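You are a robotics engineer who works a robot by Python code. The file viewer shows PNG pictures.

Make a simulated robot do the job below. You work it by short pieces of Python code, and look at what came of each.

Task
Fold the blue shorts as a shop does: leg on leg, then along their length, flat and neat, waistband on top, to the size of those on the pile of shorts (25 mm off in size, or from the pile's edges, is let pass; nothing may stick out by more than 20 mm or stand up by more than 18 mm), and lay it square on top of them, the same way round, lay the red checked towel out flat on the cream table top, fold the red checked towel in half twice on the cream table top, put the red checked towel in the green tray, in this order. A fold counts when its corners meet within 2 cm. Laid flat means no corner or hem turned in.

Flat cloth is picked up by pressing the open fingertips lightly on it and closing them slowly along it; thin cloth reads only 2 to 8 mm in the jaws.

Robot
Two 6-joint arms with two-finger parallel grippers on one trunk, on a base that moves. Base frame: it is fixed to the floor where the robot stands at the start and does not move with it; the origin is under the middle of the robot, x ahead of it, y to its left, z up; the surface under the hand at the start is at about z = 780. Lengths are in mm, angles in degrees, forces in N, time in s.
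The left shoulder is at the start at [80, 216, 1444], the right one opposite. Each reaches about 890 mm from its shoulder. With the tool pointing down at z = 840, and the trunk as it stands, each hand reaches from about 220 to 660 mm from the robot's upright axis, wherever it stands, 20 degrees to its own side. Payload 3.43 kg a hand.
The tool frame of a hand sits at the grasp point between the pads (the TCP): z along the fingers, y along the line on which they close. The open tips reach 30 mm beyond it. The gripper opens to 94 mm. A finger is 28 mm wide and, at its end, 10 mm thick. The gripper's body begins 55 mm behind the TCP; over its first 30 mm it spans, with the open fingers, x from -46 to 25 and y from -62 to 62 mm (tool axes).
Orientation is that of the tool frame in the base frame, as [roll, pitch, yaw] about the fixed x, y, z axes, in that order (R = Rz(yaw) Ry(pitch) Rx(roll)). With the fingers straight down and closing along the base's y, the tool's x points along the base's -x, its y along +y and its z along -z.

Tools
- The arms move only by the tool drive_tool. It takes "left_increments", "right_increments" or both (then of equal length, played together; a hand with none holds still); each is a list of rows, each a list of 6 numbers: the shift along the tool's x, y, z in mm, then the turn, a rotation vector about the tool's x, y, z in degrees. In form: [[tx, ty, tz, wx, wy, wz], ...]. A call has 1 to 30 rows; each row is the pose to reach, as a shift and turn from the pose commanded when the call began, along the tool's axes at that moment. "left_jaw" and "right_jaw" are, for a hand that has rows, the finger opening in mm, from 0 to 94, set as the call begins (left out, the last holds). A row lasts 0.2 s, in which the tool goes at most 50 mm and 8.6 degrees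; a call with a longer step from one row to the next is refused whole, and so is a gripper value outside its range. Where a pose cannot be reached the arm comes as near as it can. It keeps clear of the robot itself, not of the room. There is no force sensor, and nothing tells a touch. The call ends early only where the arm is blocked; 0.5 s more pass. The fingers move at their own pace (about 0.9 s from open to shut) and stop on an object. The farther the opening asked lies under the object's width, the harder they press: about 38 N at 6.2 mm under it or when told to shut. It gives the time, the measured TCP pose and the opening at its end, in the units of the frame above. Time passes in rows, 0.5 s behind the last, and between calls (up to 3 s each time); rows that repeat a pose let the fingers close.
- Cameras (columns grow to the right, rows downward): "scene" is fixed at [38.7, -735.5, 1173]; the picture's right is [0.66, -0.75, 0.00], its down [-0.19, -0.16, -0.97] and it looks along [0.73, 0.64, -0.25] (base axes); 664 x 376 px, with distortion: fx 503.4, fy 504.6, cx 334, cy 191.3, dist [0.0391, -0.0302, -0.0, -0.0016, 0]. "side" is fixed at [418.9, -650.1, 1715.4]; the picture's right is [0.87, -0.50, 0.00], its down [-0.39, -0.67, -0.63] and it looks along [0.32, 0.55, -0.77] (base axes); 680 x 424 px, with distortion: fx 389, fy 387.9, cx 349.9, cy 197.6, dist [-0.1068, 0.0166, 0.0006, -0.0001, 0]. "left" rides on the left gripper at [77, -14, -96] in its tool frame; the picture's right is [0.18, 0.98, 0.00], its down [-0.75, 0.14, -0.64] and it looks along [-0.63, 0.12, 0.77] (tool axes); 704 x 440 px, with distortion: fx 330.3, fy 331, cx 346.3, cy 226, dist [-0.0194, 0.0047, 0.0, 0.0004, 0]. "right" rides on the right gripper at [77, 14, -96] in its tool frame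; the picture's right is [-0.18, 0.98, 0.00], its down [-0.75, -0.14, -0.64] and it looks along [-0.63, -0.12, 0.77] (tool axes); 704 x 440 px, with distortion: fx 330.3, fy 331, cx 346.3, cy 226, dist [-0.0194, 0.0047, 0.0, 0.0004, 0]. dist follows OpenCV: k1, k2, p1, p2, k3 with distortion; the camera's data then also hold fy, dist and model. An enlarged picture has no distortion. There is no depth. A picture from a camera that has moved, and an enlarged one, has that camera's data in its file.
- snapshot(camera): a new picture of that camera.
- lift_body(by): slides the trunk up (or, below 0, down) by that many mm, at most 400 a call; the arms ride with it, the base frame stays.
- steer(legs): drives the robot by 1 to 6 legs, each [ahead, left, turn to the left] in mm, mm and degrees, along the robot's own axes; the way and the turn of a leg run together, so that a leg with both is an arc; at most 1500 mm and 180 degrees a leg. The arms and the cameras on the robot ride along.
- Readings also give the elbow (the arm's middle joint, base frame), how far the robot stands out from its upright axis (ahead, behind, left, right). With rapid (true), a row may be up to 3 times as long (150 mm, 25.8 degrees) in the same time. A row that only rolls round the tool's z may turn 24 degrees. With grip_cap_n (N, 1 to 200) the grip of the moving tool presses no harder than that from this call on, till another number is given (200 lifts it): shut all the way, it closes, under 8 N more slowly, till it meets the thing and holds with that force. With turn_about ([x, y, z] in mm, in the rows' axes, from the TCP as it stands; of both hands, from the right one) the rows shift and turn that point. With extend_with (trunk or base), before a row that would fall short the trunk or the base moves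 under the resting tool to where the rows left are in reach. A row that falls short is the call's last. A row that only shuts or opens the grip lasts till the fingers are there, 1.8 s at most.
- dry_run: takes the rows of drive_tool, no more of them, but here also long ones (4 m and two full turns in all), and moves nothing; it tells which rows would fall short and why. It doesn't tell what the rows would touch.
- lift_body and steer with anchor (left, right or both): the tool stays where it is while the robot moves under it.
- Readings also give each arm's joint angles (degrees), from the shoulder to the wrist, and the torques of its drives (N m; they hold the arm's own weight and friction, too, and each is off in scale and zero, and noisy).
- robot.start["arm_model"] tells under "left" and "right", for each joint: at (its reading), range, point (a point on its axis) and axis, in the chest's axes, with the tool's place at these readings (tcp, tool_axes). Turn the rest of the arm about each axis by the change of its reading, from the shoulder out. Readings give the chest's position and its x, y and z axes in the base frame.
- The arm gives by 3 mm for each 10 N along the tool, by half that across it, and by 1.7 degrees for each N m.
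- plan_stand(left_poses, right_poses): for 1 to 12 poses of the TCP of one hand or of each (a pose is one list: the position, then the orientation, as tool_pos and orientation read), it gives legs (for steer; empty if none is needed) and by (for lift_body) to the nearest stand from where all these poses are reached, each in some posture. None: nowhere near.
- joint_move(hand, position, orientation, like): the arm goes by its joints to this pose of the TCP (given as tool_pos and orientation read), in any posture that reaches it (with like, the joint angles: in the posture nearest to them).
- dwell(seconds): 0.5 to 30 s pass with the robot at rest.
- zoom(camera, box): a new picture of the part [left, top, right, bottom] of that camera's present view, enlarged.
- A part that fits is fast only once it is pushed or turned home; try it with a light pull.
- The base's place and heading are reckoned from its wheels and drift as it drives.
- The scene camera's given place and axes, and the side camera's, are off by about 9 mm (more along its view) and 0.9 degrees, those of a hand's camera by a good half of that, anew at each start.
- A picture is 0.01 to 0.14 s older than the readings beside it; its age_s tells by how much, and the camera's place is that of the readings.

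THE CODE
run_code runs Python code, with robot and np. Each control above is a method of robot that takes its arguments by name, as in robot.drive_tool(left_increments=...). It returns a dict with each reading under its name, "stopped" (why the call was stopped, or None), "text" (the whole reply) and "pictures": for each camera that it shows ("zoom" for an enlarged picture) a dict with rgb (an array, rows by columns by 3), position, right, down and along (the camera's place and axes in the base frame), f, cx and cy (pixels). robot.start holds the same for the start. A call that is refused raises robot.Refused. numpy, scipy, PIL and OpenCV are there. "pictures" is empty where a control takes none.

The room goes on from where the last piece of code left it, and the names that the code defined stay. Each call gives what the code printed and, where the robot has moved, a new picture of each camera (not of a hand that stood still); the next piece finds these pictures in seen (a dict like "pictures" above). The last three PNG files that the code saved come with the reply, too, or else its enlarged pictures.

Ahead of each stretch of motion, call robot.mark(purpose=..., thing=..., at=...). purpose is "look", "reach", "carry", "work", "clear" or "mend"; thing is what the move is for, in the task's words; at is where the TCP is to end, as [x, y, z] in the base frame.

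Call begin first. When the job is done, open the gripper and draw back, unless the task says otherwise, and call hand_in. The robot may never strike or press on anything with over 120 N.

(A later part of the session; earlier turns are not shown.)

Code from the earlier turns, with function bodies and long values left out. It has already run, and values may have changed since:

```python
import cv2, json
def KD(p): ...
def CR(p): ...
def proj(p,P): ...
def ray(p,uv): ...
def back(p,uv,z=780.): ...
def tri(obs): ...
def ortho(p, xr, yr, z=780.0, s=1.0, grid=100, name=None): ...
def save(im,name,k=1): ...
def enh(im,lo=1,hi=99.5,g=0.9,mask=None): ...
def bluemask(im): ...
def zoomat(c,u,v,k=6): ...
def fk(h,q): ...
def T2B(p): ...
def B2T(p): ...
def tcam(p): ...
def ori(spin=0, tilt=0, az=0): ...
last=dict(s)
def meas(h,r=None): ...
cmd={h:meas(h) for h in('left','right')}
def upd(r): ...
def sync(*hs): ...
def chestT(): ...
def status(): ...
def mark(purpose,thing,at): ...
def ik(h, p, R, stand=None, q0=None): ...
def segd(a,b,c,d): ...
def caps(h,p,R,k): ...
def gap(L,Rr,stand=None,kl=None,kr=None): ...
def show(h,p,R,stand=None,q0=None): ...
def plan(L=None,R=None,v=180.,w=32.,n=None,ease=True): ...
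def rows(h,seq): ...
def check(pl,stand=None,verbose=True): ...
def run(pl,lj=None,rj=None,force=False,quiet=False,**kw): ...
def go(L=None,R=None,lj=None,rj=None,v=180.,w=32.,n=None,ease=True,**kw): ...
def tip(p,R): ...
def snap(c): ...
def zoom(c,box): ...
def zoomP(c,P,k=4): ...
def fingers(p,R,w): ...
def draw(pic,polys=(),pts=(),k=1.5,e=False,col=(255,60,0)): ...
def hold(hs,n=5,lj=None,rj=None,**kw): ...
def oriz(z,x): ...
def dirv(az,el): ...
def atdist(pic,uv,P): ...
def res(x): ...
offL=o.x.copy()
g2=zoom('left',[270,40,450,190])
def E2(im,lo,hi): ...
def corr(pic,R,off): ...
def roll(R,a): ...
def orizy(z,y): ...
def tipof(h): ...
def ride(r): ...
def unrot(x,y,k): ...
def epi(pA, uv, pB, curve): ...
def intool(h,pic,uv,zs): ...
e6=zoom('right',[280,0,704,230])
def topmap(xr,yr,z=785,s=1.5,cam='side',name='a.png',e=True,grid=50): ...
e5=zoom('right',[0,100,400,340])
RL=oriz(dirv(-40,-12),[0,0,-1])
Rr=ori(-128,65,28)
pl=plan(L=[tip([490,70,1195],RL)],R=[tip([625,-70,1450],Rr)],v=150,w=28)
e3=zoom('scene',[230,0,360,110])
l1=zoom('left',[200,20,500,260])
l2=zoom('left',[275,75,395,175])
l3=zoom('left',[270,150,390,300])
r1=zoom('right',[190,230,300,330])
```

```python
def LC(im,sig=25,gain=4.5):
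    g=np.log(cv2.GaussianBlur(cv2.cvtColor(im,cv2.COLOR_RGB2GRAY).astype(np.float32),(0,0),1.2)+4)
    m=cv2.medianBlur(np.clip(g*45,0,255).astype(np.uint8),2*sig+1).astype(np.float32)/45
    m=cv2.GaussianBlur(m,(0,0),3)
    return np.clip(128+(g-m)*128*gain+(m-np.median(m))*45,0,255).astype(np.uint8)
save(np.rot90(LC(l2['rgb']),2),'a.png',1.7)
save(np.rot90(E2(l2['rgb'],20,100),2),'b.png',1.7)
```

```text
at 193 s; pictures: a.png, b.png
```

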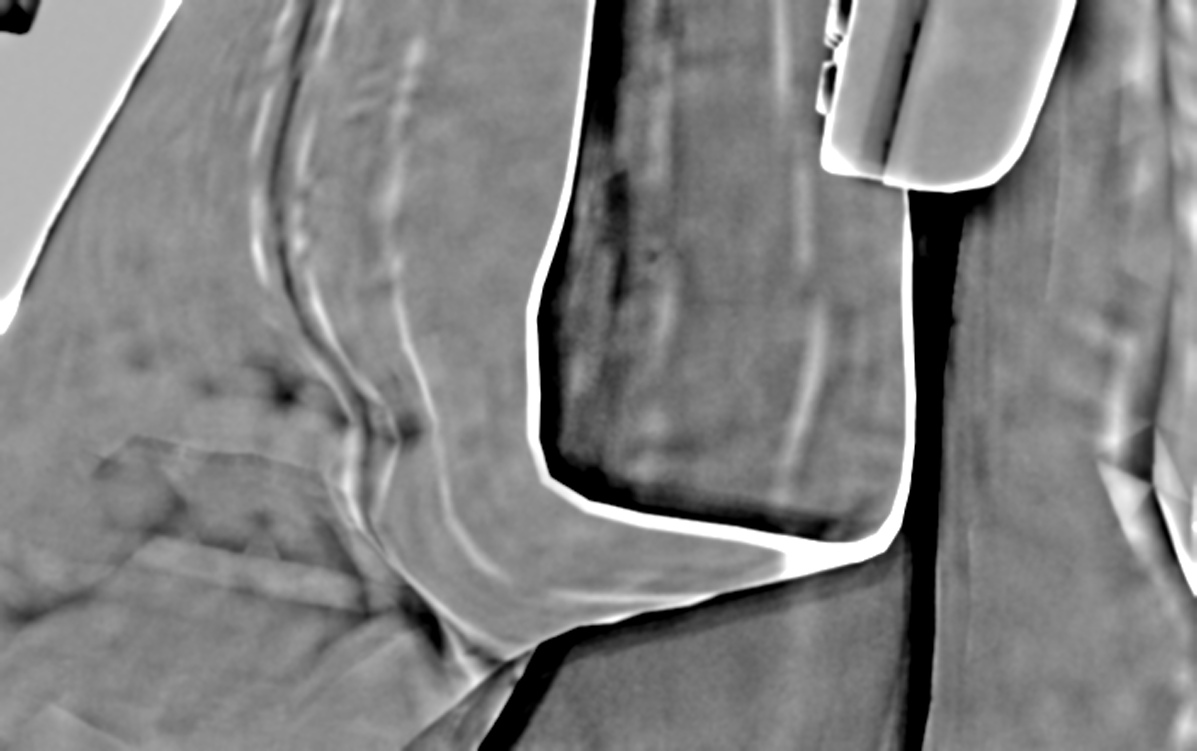

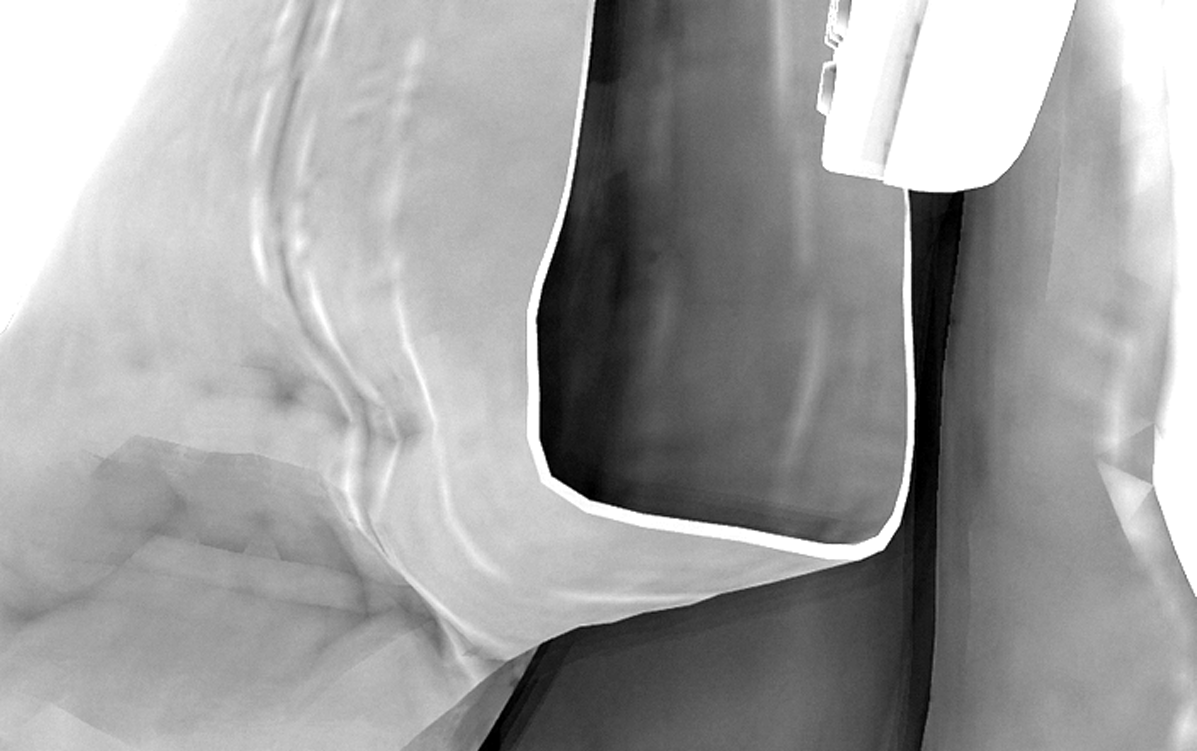

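```python
def r180(pic,x,y,k): H,W=pic['rgb'].shape[:2];return (W-1-x/k,H-1-y/k)
A_,e_=tri([(l2,r180(l2,552,472,1.7)),(e3,(411/1.5,316/1.5)),(r1,(225/1.3,465/1.3))]);print('A',A_,e_)
edgeR=np.array([(225,465),(245,432),(300,402),(350,350),(383,315),(395,265),(430,190),(465,120)])/1.3
pts=[A_]
for pic,xy in[(l2,(535,310)),(l2,(572,170)),(l2,(592,20)),(l3,(577,570)),(l3,(583,470)),(l3,(592,300))]:
    P,e_=epi(pic,r180(pic,*xy,1.7),r1,edgeR);print(xy,P,e_);pts.append(P)
edgeR2=np.array([(432,520),(421,440),(425,340),(445,240),(465,130),(490,30)])/1.3
for pic,xy in[(l2,(885,545)),(l2,(912,440)),(l2,(908,300)),(l2,(905,195)),(l3,(735,430))]:
    print('right wall',xy,epi(pic,r180(pic,*xy,1.7),r1,edgeR2))
print('stitch end',atdist(l3,r180(l3,517,490,1.7),pts[5]))
```

```text
A [ 560.1    3.9 1178.7] [5.4, 6.0, 2.4]
(535, 310) [ 580.   -5. 1203.] 0.2
(572, 170) [ 584.   -9. 1219.] 0.5
(592, 20) [ 590.  -13. 1238.] 0.5
(577, 570) [ 593.  -14. 1252.] 0.4
(583, 470) [ 599.  -16. 1273.] 1.0
(592, 300) [ 609.  -17. 1314.] 29.1
right wall (885, 545) (array([ 565.,  -43., 1188.]), np.float64(40.7))
right wall (912, 440) (array([ 565.,  -45., 1199.]), np.float64(41.6))
right wall (908, 300) (array([ 566.,  -43., 1213.]), np.float64(24.4))
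right wall (905, 195) (array([ 567.,  -42., 1225.]), np.float64(10.1))
right wall (735, 430) (array([ 581.,  -35., 1285.]), np.float64(1.1))
stitch end [ 607.1   -7.8 1267.7]
at 193 s; pictures: none, as the robot has not moved
```

```python
d=ray(e6,(925/1.4,(757-619)/1.4))[0]
for u in(700,710,720): print(np.round(e6['position']+d*(u-e6['position'][0])/d[0]))
d=ray(e6,(985/1.4,(857-619)/1.4))[0];print('edge',[np.round(e6['position']+d*(u-e6['position'][0])/d[0]) for u in(690,700)])
save(LC(e6['rgb']),'a.png',1.5);save(LC(e5['rgb']),'b.png',1.5);save(LC(g2['rgb']),'c.png',1.5)
```

```text
[ 700.  -34. 1305.]
[ 710.  -24. 1297.]
[ 720.  -13. 1290.]
edge [array([ 690.,  -44., 1330.]), array([ 700.,  -33., 1324.])]
at 193 s; pictures: a.png, b.png, c.png
```

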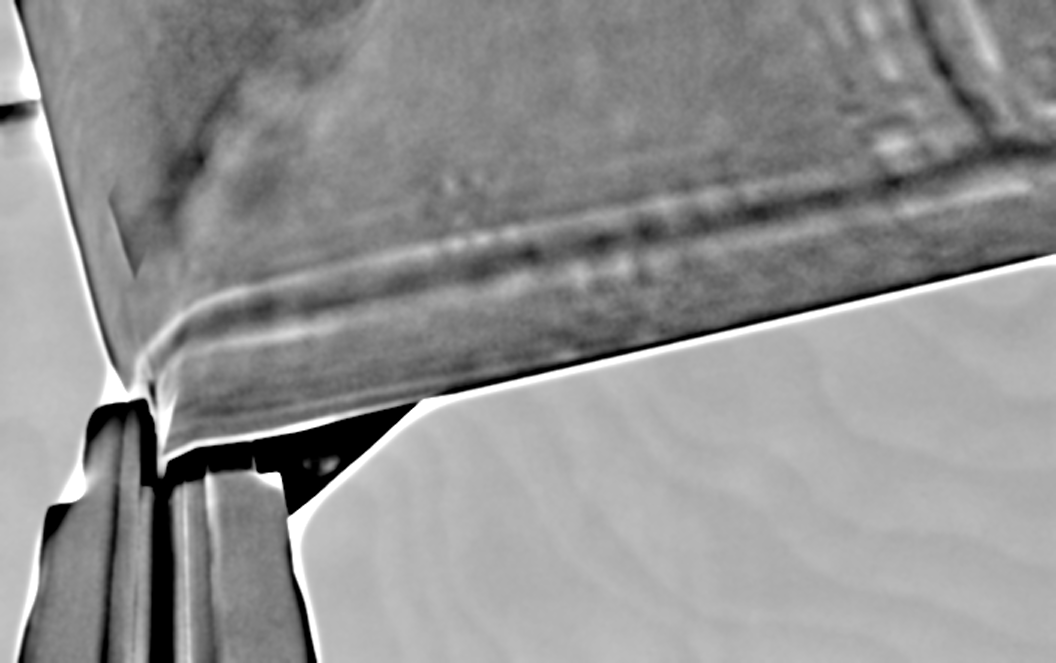

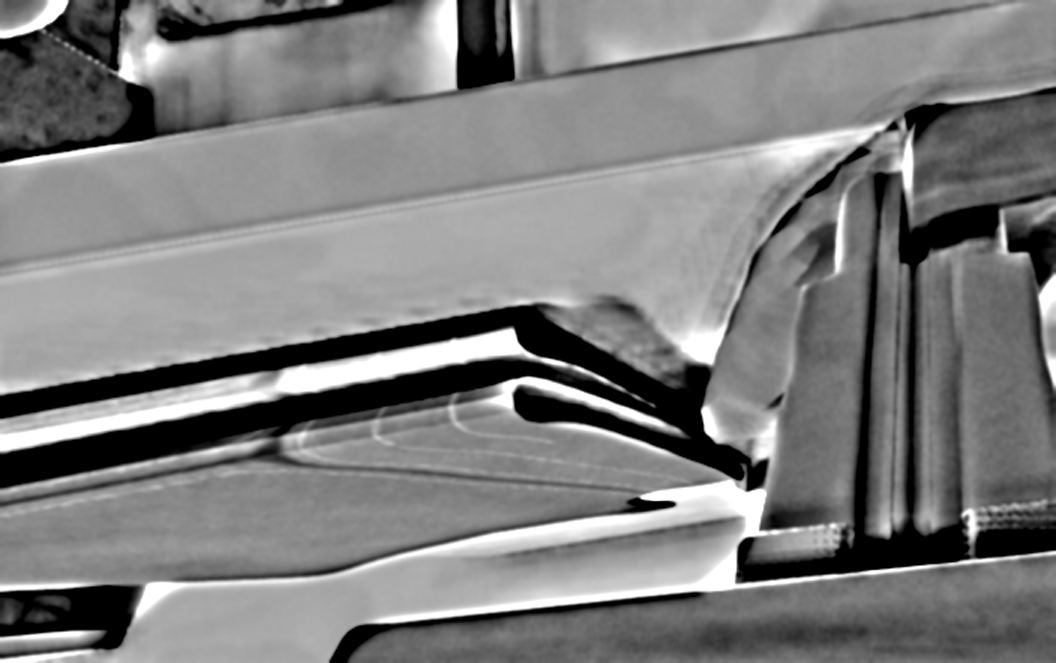

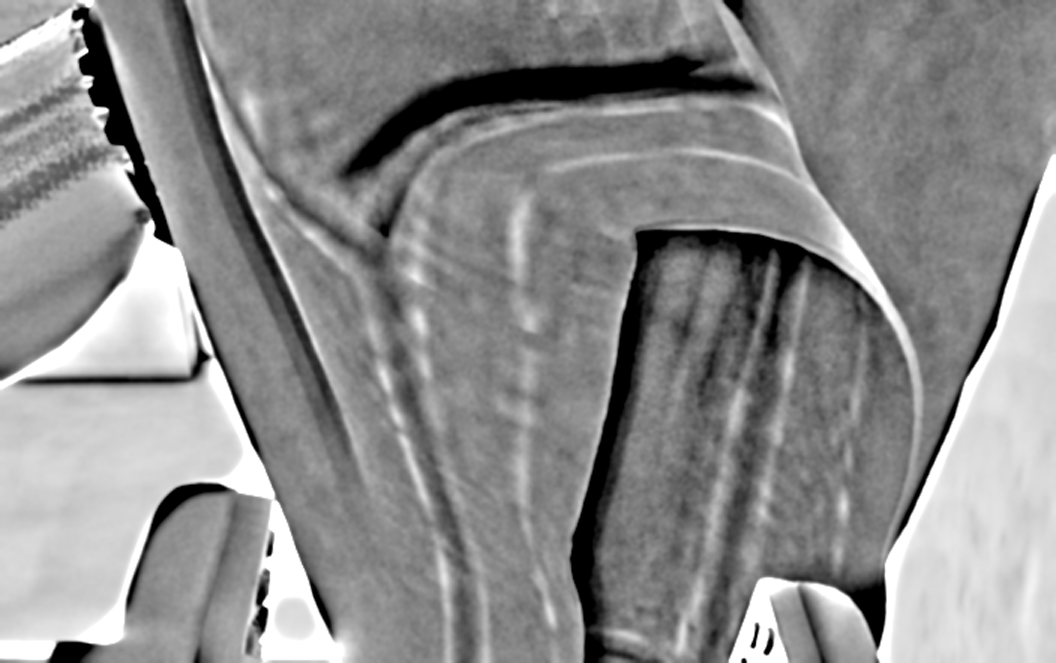

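```python
a_=dirv(-27,-10);RLg=orizy(a_,dirv(-117,-22))
E_=np.array([566,-42,1208.])
pre=tip(E_-50*a_+[0,0,6],RLg)
sL=[tip([500,45,1200],roll(RL,-75)),pre]
pl=plan(L=sL,v=150,w=41)
if check(pl): mark('mend','blue shorts',pre[0]);run(pl,lj=34,quiet=True);status()
l1=zoom('left',[250,50,470,250]);p,R=meas('left');save(draw(l1,fingers(p+R@offL+50*R[:,2],R,34),pts=[E_],e=True),'a.png');save(LC(l1['rgb']),'b.png',1.5)
```

```text
left rows 21 margin 15 (j7 row 20) Dmax 381 elbow zmin 1109 dq 12 q end [-26.   0.   0. 125.   1. -45. 157.]
arm gap 104 row 20
left [ 495.7   -7.9 1230.4] err [-0.1 -1.6  2.5] ang 0.6 w 33.9 q [-26.5, 0.5, 0.0, 125.5, 0.7, -46.6, 157.8]
right [ 604.4  -83.8 1461.1] err [ 3.4 -1.  -1.6] ang 0.6 w 4.1 q [-5.1, 46.9, 0.0, 117.9, 20.5, -101.1, 149.9]
chest [ -49.4    9.6 1472.7] hdg 0.1 t 197.4 stopped None
at 197 s; pictures: scene, left, side, a.png, b.png
```

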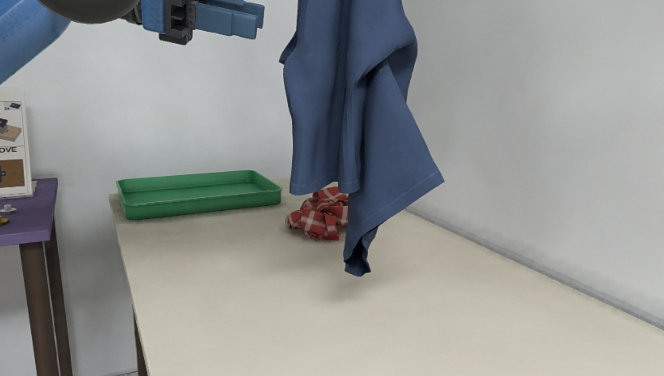

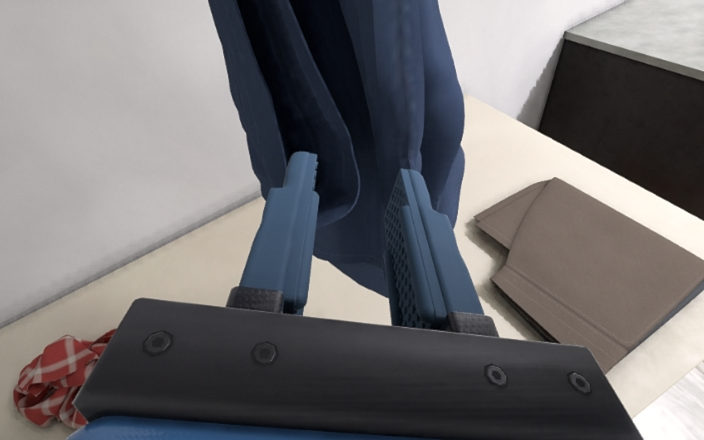

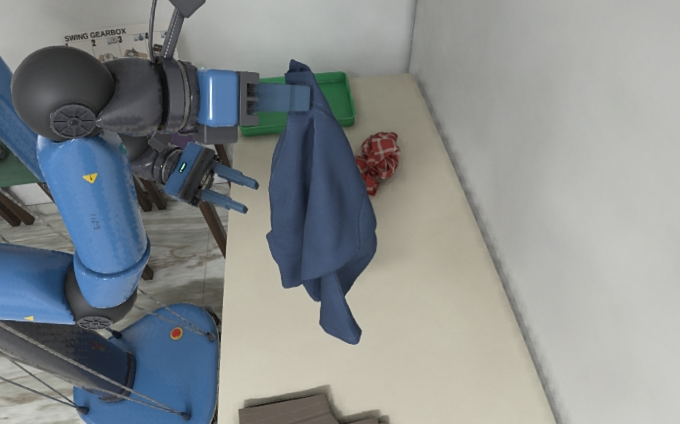

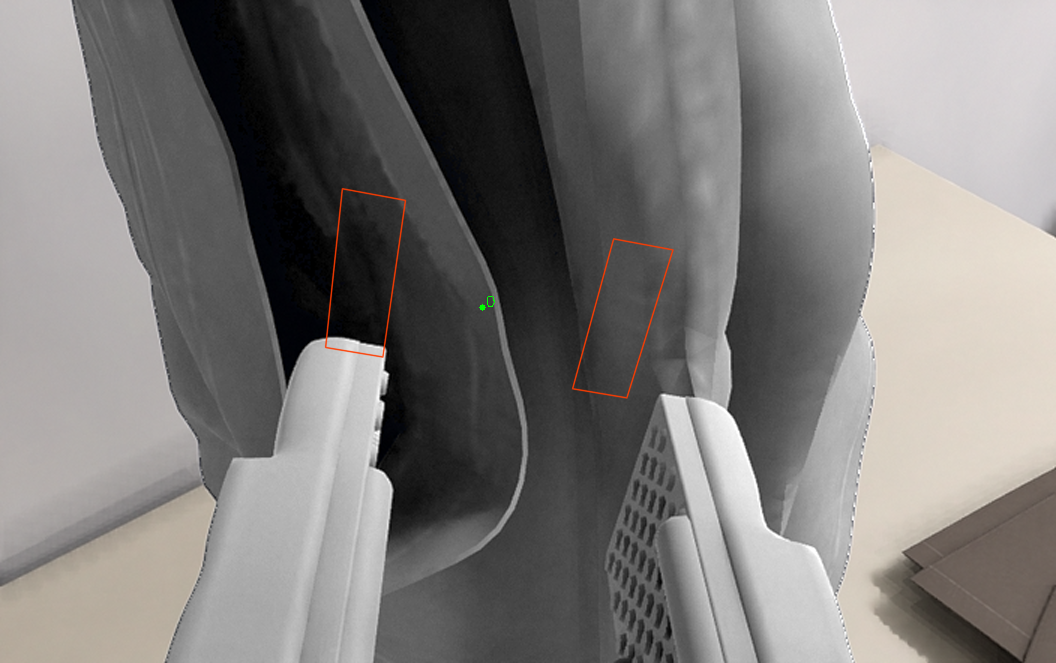

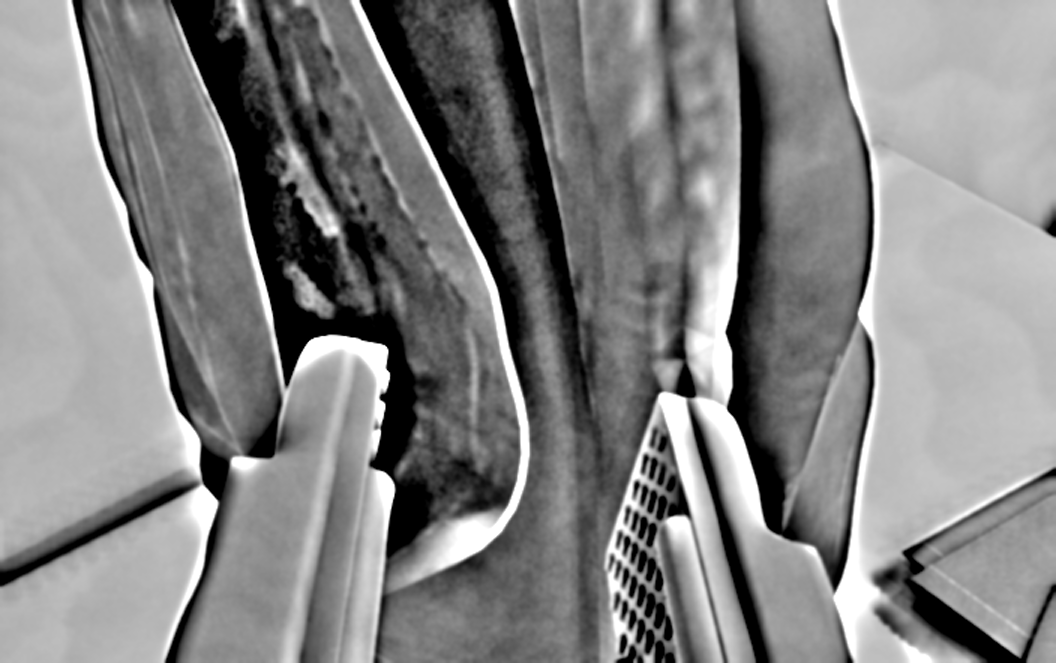

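```python
l4=zoom('left',[285,105,355,165]);save(LC(l4['rgb'],30,3),'a.png',1.5)
g=cv2.GaussianBlur(l4['rgb'].astype(np.float32).mean(2),(0,0),2);lo,hi=np.percentile(g,[1,70]);save((np.clip((g-lo)/(hi-lo),0,1)*255).astype(np.uint8),'b.png',1.5)
print('kink',tri([(l1,(492/1.5,290/1.5)),(l2,r180(l2,908,300,1.7))]))
print('B',tri([(l1,(500/1.5,530/1.5)),(l2,r180(l2,885,545,1.7))]))
print('leftkink',tri([(l1,(228/1.5,145/1.5)),(l2,r180(l2,572,190,1.7))]))
```

```text
kink (array([ 564. ,  -42.7, 1212.6]), [1.2, 1.2])
B (array([ 542.7,  -24.4, 1183.1]), [2.7, 2.7])
leftkink (array([ 609.6,  -22.9, 1227.5]), [5.7, 5.7])
at 197 s; pictures: a.png, b.png
```

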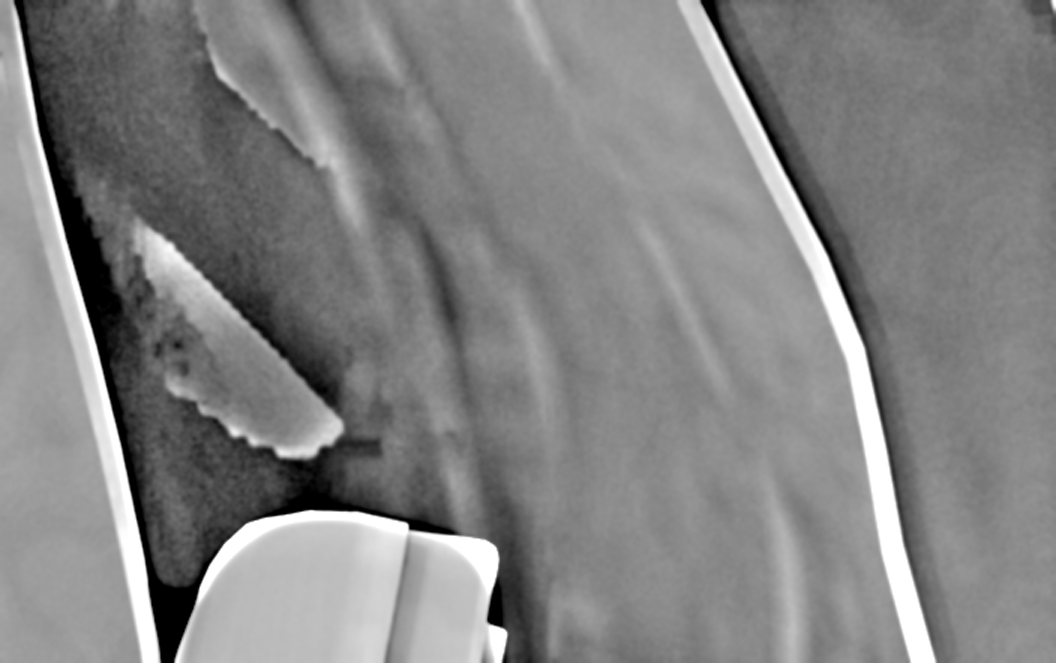

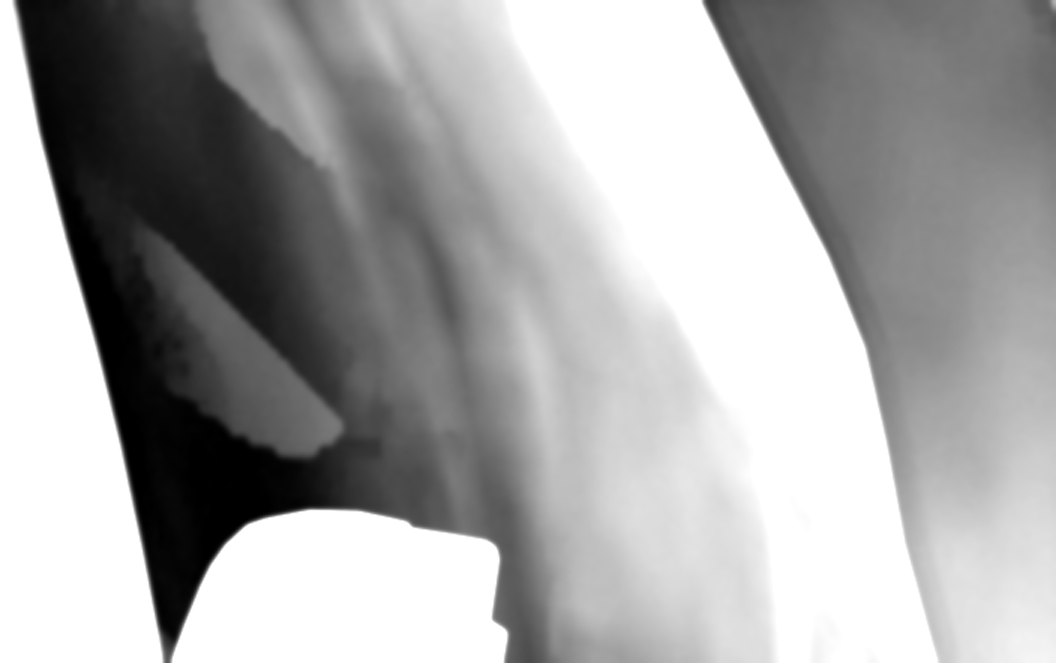

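```python
def AE(im,lo=1,hi=70,b=2):
    g=cv2.GaussianBlur(im.astype(np.float32).mean(2),(0,0),b);l,h=np.percentile(g,[lo,hi]);return (np.clip((g-l)/(h-l),0,1)*255).astype(np.uint8)
l5=zoom('left',[312,165,362,222]);save(np.vstack([LC(l5['rgb'],30,3),AE(l5['rgb'],1,55)]),'a.png',1.3)
r1=zoom('right',[200,250,270,325]);save(np.vstack([LC(r1['rgb'],30,3),AE(r1['rgb'],1,55)]),'b.png',1.3)
save(np.rot90(np.vstack([LC(l3['rgb'])]),2),'c.png',1.5)
```

```text
at 197 s; pictures: a.png, b.png, c.png
```

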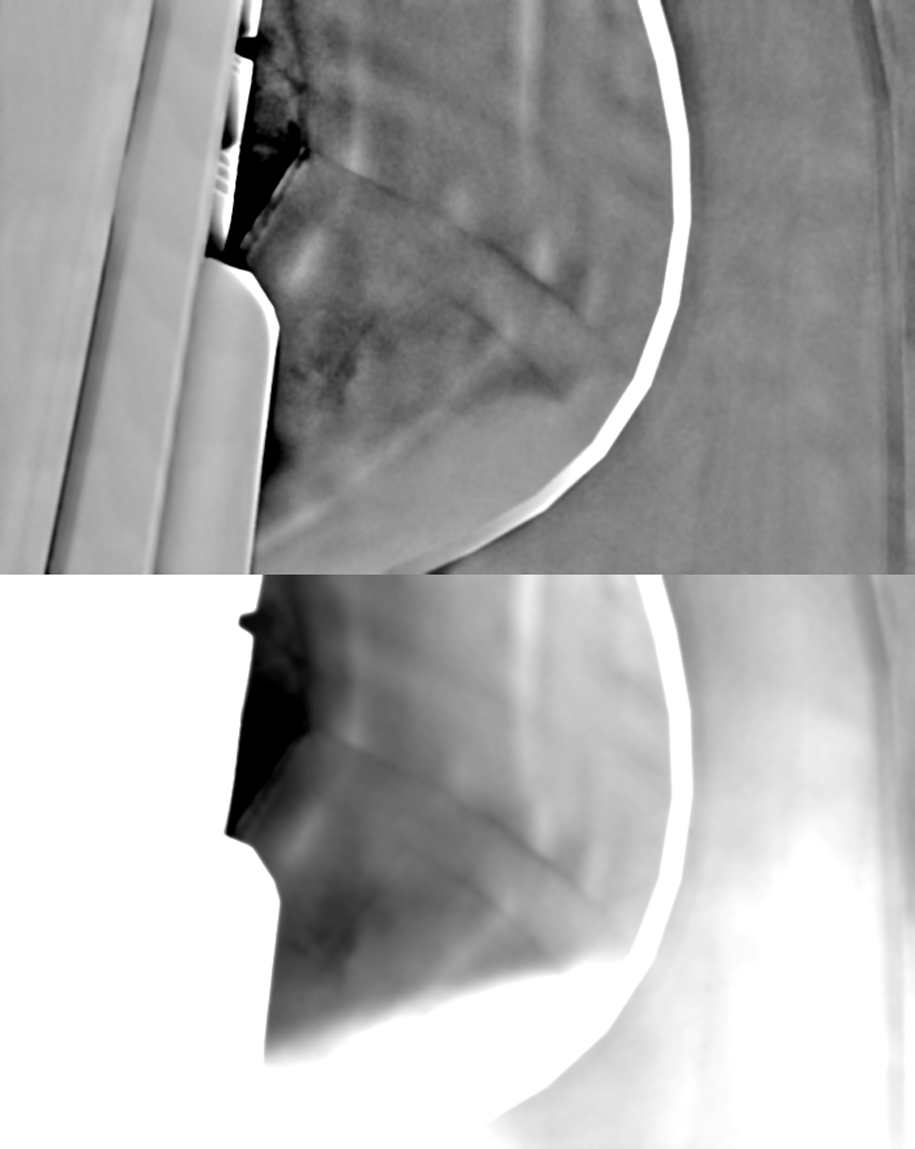

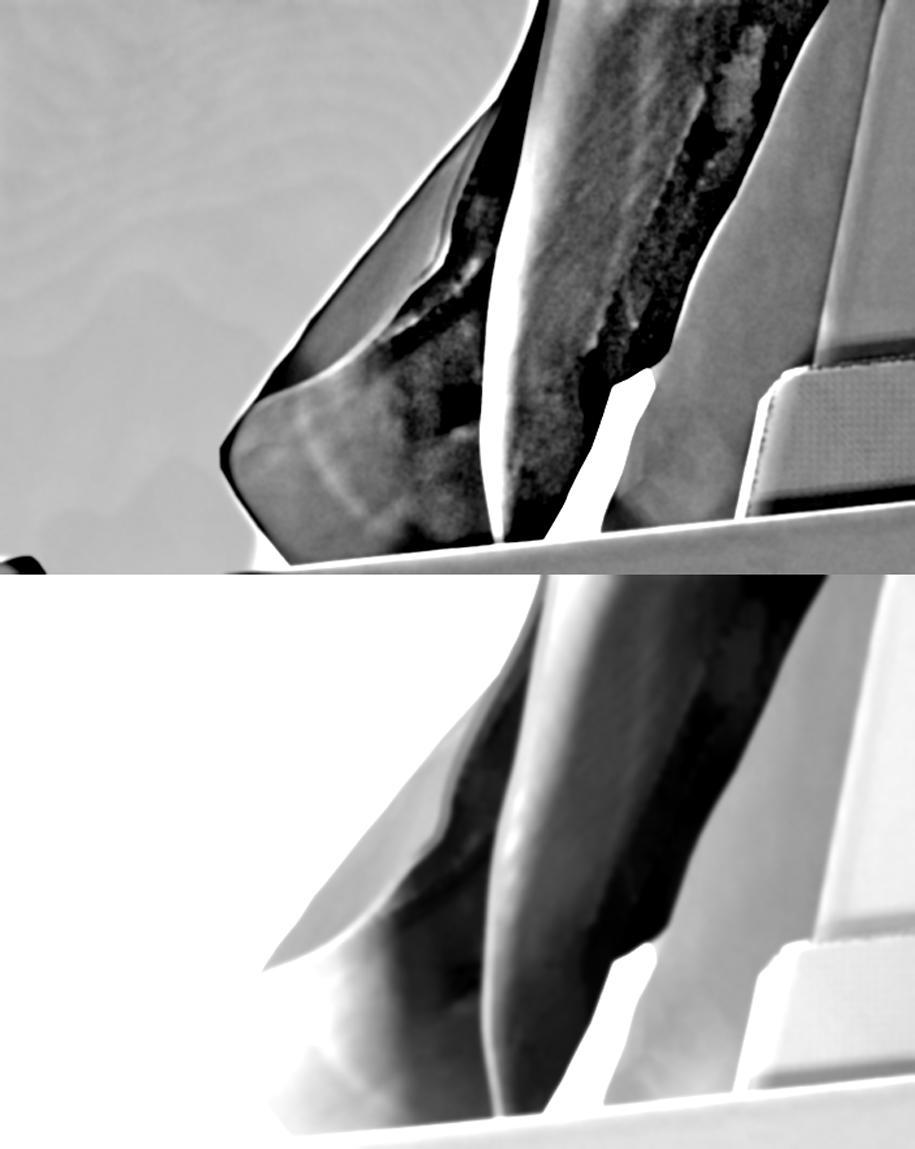

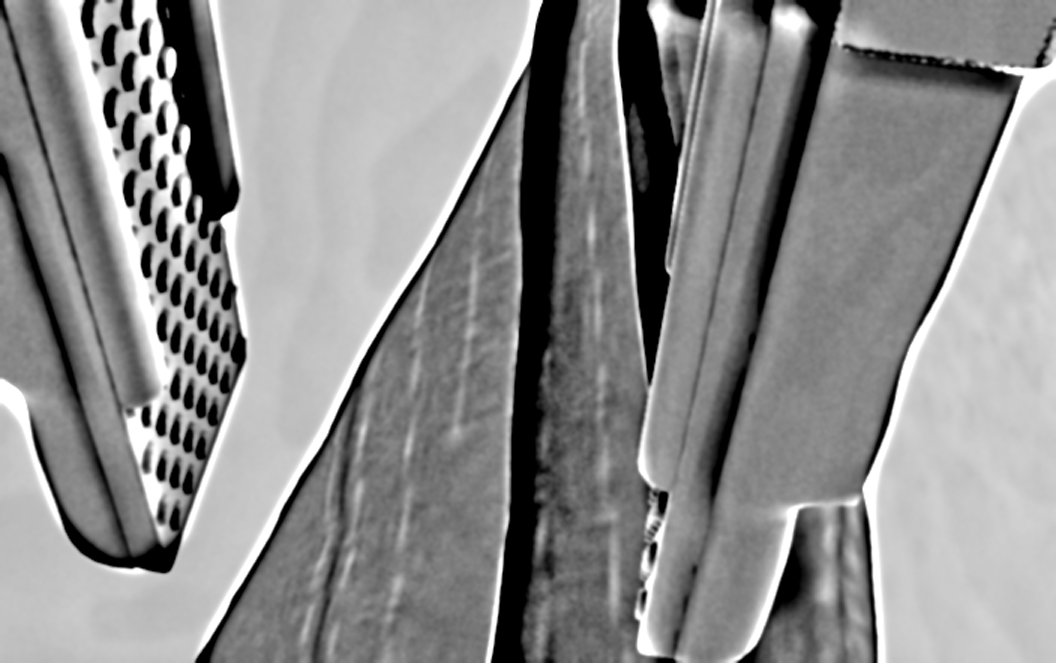

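```python
e3b=zoom('scene',[270,15,320,75]);save(LC(e3b['rgb'],30,3),'a.png',1.5)
edS=np.array([(411,316),(418,295),(432,265),(455,232),(480,195),(503,152)])/1.5
for pic,xy in[(l2,(552,472)),(l2,(535,400)),(l2,(535,310)),(l2,(572,170)),(l2,(592,20)),(l3,(577,570)),(l3,(583,470))]:
    print(xy,epi(pic,r180(pic,*xy,1.7),e3,edS),epi(pic,r180(pic,*xy,1.7),e3b,[(0,0),(1,1)])[0]*0)
edL1=np.array([(165,0),(195,75),(228,145),(243,230),(265,310),(285,400)])/1.5
for pic,xy in[(l2,(535,400)),(l2,(535,310)),(l2,(572,170)),(l2,(592,20)),(l3,(577,570))]:
    print('L',xy,epi(pic,r180(pic,*xy,1.7),l1,edL1))
edR1=np.array([(355,0),(420,140),(492,290),(505,350),(525,440),(520,490),(500,530),(450,562),(390,592)])/1.5
for pic,xy in[(l2,(650,520)),(l2,(750,535)),(l2,(850,555)),(l2,(895,535)),(l2,(912,440)),(l2,(908,300)),(l2,(905,195))]:
    print('R',xy,epi(pic,r180(pic,*xy,1.7),l1,edR1))
print(l2['position'],l1['position'])
```

```text
(552, 472) (array([ 567.,   -1., 1185.]), np.float64(0.6)) [0. 0. 0.]
(535, 400) (array([ 573.,   -1., 1192.]), np.float64(0.8)) [0. 0. 0.]
(535, 310) (array([ 579.,   -4., 1202.]), np.float64(0.7)) [0. 0. 0.]
(572, 170) (array([ 584.,   -9., 1219.]), np.float64(11.6)) [0. 0. 0.]
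(592, 20) (array([ 579.,   -5., 1234.]), np.float64(54.2)) [0. 0. 0.]
(577, 570) (array([ 575.,   -1., 1243.]), np.float64(83.5)) [0. 0. 0.]
(583, 470) (array([ 568.,    6., 1256.]), np.float64(125.2)) [0. 0. 0.]
L (535, 400) (array([ 582.,   -8., 1194.]), np.float64(11.0))
L (535, 310) (array([ 583.,   -7., 1203.]), np.float64(0.3))
L (572, 170) (array([ 585.,  -10., 1219.]), np.float64(0.4))
L (592, 20) (array([ 594.,  -15., 1240.]), np.float64(0.2))
L (577, 570) (array([ 594.,  -15., 1252.]), np.float64(0.3))
R (650, 520) (array([ 628.,  -63., 1195.]), np.float64(0.5))
R (750, 535) (array([ 602.,  -57., 1192.]), np.float64(0.6))
R (850, 555) (array([ 541.,  -15., 1182.]), np.float64(0.6))
R (895, 535) (array([ 539.,  -18., 1184.]), np.float64(0.4))
R (912, 440) (array([ 533.,  -13., 1191.]), np.float64(0.3))
R (908, 300) (array([ 525.,   -3., 1200.]), np.float64(0.1))
R (905, 195) (array([ 567.,  -41., 1225.]), np.float64(1.3))
[ 372.9  146.4 1149.5] [ 417.1   15.5 1322.9]
at 197 s; pictures: a.png
```

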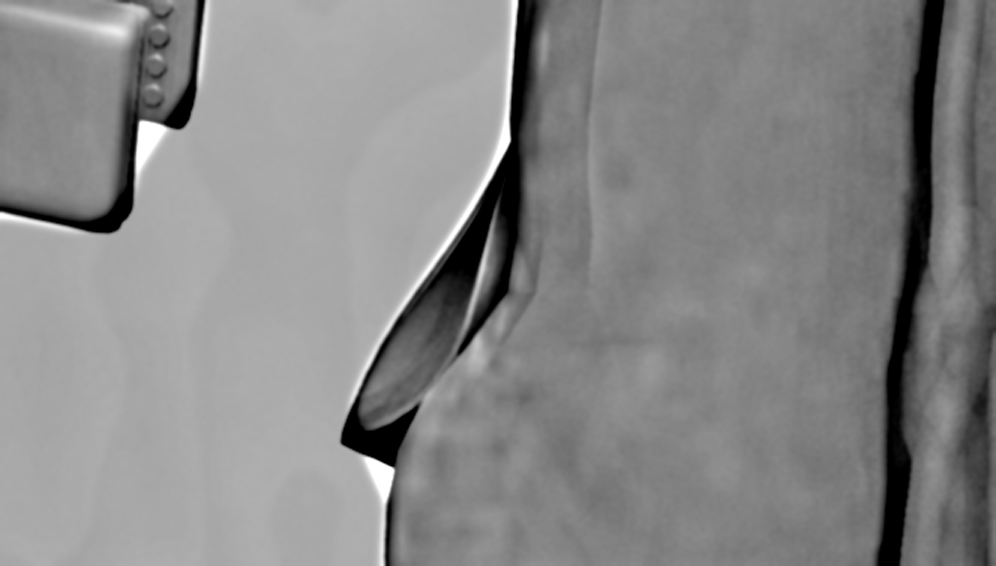

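```python
E_=np.array([563,-39,1203.])
A=tip(E_-8*a_+[0,0,4],RLg);B=tip(E_+27*a_+[1,2,-1],RLg)
mark('mend','blue shorts',B[0])
go(L=[A,B],v=70,quiet=True);status()
l1=zoom('left',[250,80,470,280]);save(AE(l1['rgb'],1,85,1),'a.png',1.5)
e3=zoom('scene',[240,10,340,80]);save(AE(e3['rgb'],1,60,1),'b.png',1.3)
```

```text
left [ 562.1  -38.4 1202.7] err [ 0.8 -2.8  0.2] ang 0.5 w 33.9 q [-26.1, 9.2, 0.0, 109.6, 1.5, -39.3, 157.0]
right [ 604.3  -83.6 1461.1] err [ 3.3 -0.8 -1.6] ang 0.6 w 4.1 q [-5.1, 46.9, 0.0, 117.9, 20.5, -101.1, 149.9]
chest [ -49.4    9.7 1472.7] hdg 0.1 t 199.4 stopped None
at 200 s; pictures: scene, left, side, a.png, b.png
```

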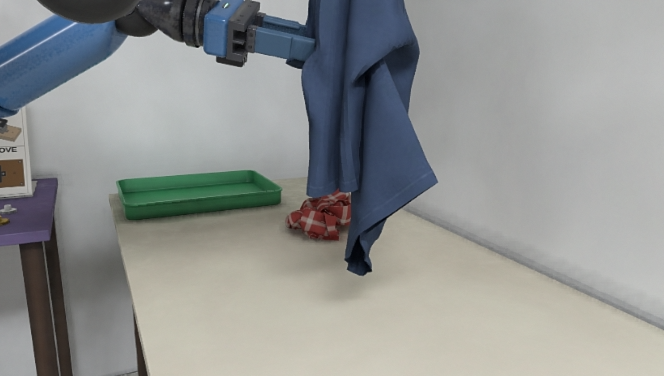

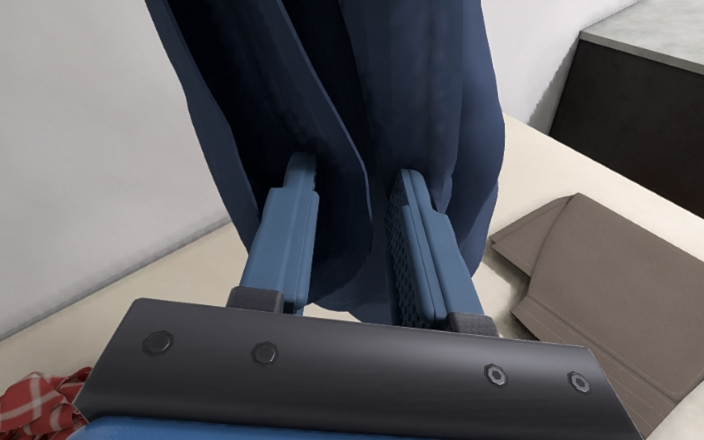

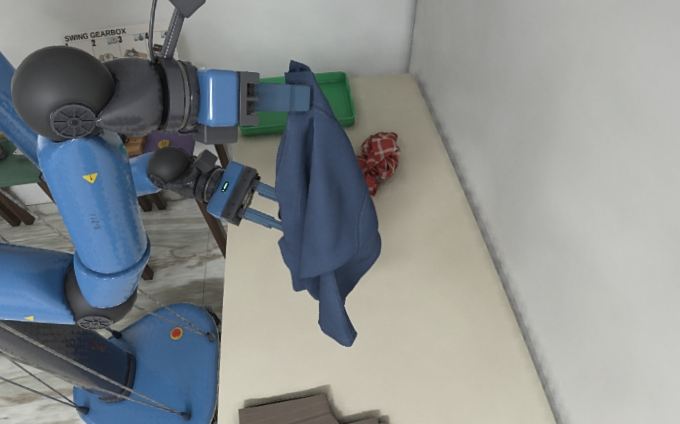

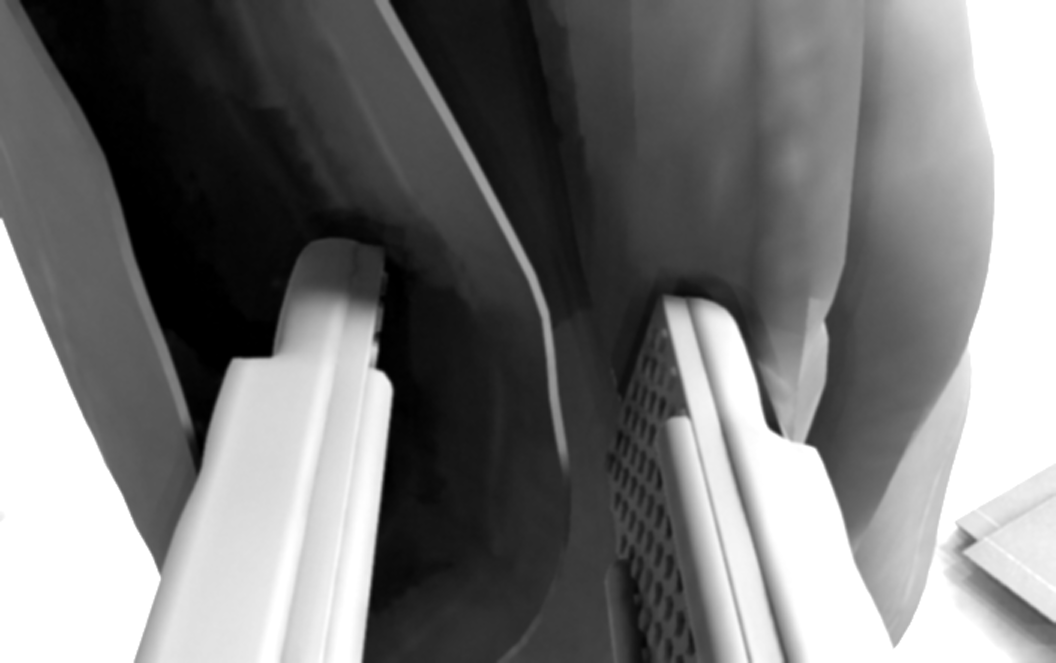

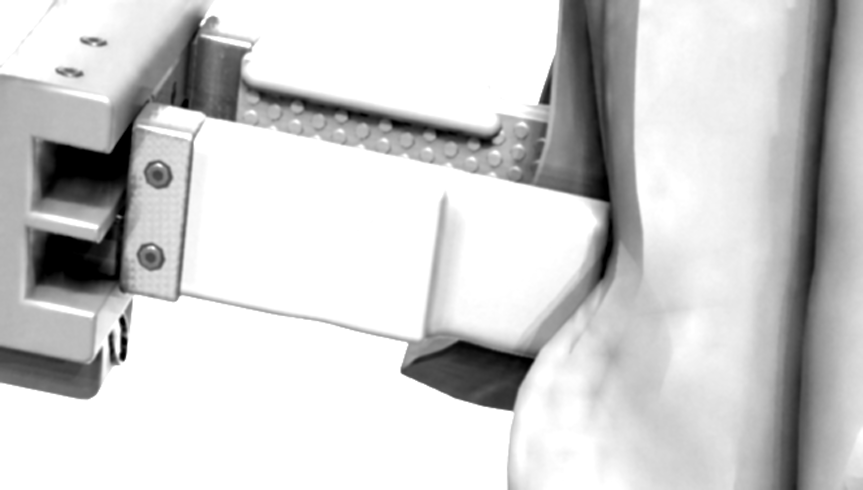

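```python
B=tip(tipof('left')+6*a_+[0,0,0],RLg)
run({'left':[B]*5},lj=0,quiet=True);status()
l1=zoom('left',[250,80,470,280]);save(AE(l1['rgb'],1,85,1),'a.png',1.5)
```

```text
left [ 565.1  -38.8 1203. ] err [-1.5 -0.5  1.5] ang 0.6 w 1.9 q [-26.1, 10.0, 0.0, 108.5, 1.6, -39.0, 156.9]
right [ 604.4  -83.7 1461.1] err [ 3.4 -0.9 -1.6] ang 0.6 w 4.1 q [-5.1, 46.9, 0.0, 117.9, 20.5, -101.1, 149.9]
chest [ -49.4    9.7 1472.7] hdg 0.1 t 203.1 stopped None
at 204 s; pictures: scene, left, side, a.png
```

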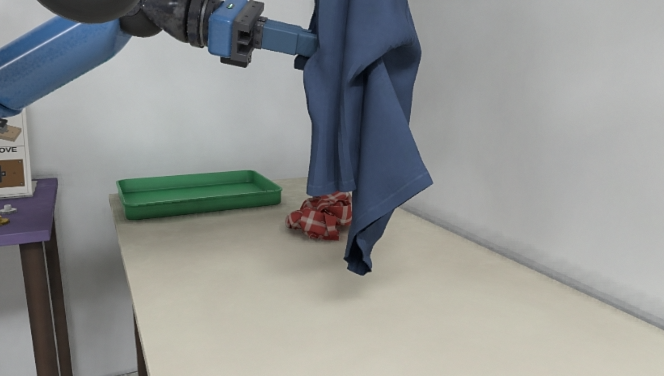

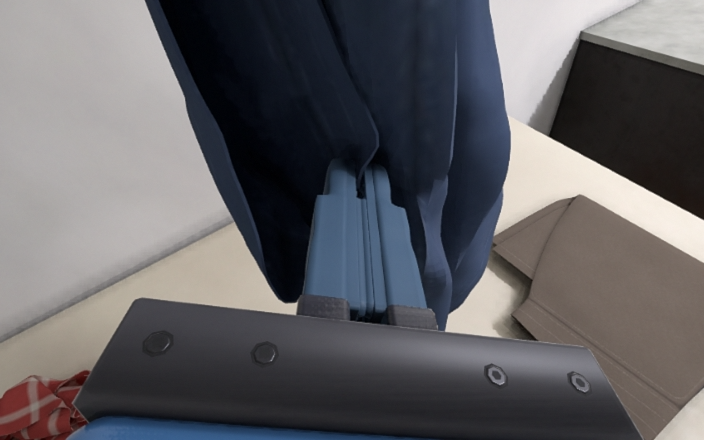

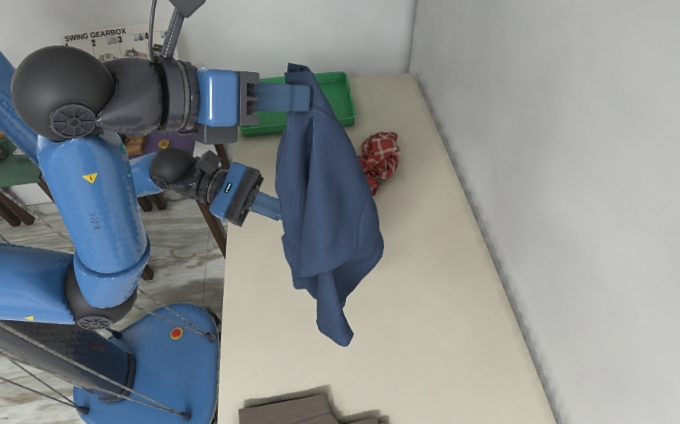

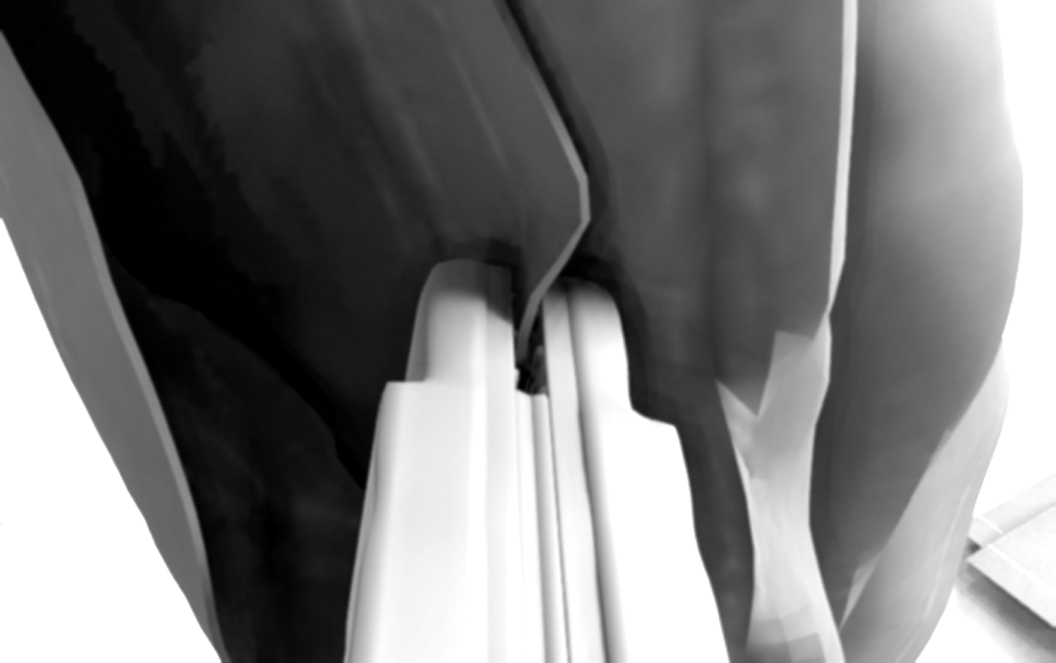

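```python
Rh=oriz(dirv(78,-22),[0,0,1])
Lw=[tip([565,-25,1208],orizy(dirv(-15,-20),[0,0.25,-1])),tip([600,70,1262],ori(45,45,-8)),tip([660,135,1335],ori(0,35,0))]
Rw=[tip([628,-72,1448],cmd['right'][1]),tip([645,-100,1420],oriz(dirv(55,-24),[0,0.3,1])),tip([660,-120,1335],Rh)]
pl=plan(L=Lw,R=Rw,v=150,w=38)
print([round(np.linalg.norm(a[0]+30*a[1][:,2]-b[0]-30*b[1][:,2])) for a,b in zip(pl['left'],pl['right'])])
if check(pl): mark('mend','blue shorts',Lw[-1][0]);run(pl,quiet=True);status()
```

```text
[257, 259, 260, 261, 261, 261, 260, 259, 257, 256, 253, 250, 242, 236, 236, 236, 235, 237, 240, 245, 250, 253, 255]
left rows 23 margin 1 (j6 row 22) Dmax 507 elbow zmin 1120 dq 11 q end [ -10.   51.    0.   97.   -6. -114.    6.]
right rows 23 margin 13 (j6 row 22) Dmax 600 elbow zmin 1252 dq 8 q end [  12.   53.    0.   70.   71. -102.  121.]
arm gap 56 row 10
left [ 643.7  133.7 1360. ] err [ 0.9 -1.3  0.4] ang 0.6 w 1.8 q [-10.5, 51.9, 0.0, 96.7, -6.2, -114.4, 6.1]
right [ 656.7 -148.4 1345. ] err [ 2.5 -1.2 -1.2] ang 0.8 w 4.1 q [12.5, 52.7, 0.0, 70.3, 70.8, -102.0, 120.8]
chest [ -49.1    9.5 1472.7] hdg 0.1 t 209.4 stopped None
at 210 s; pictures: scene, right, left, side
```

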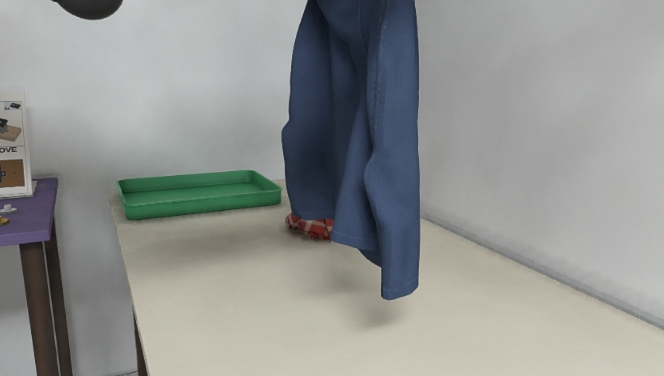

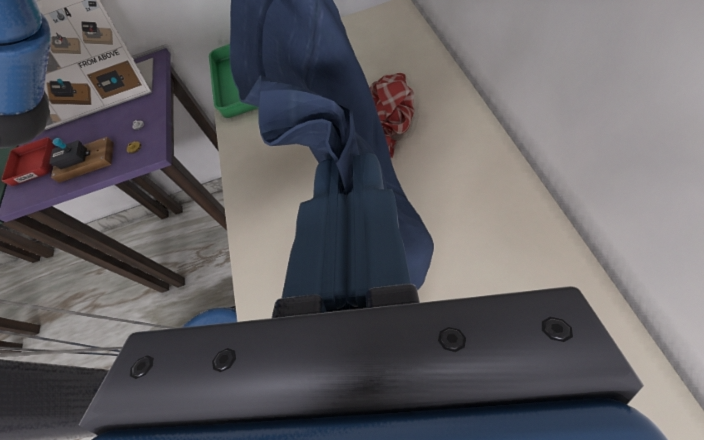

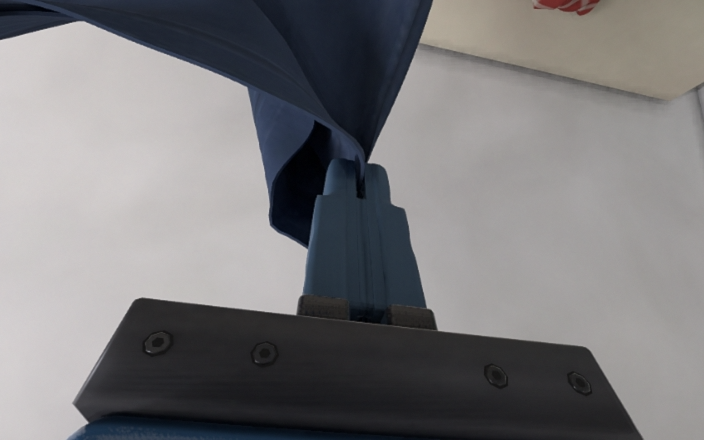

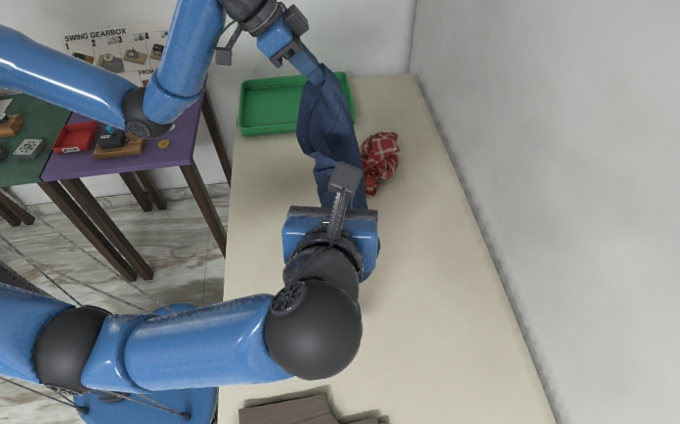

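```python
go(L=[tip([675,160,1335],ori(0,37,0))],R=[tip([675,-140,1335],Rh)],v=60,quiet=True);status()
print(last['left_joint torques'],last['right_joint torques'])
e3=zoom('side',[280,40,380,190]);save(AE(e3['rgb'],1,45,1),'a.png',1.6)
r1=zoom('right',[220,0,440,220]);save(enh(r1['rgb']),'b.png',1.5)
```

```text
left [ 657.6  155.8 1360.6] err [ 0.7 -4.2  1.6] ang 0.6 w 1.8 q [-7.7, 51.7, 0.0, 95.7, -4.4, -111.0, 4.7]
right [ 670.2 -166.6 1346.2] err [ 1.   0.6 -0. ] ang 0.6 w 4.1 q [13.7, 56.1, 0.0, 63.1, 70.7, -102.0, 116.7]
chest [ -49.2    9.6 1472.7] hdg 0.1 t 214.4 stopped None
[5.29, 27.61, 0.71, 8.31, -2.1, 1.0, -0.11] [3.63, 25.06, 0.63, 6.87, 0.49, 0.94, 0.23]
at 215 s; pictures: scene, right, left, side, a.png, b.png
```

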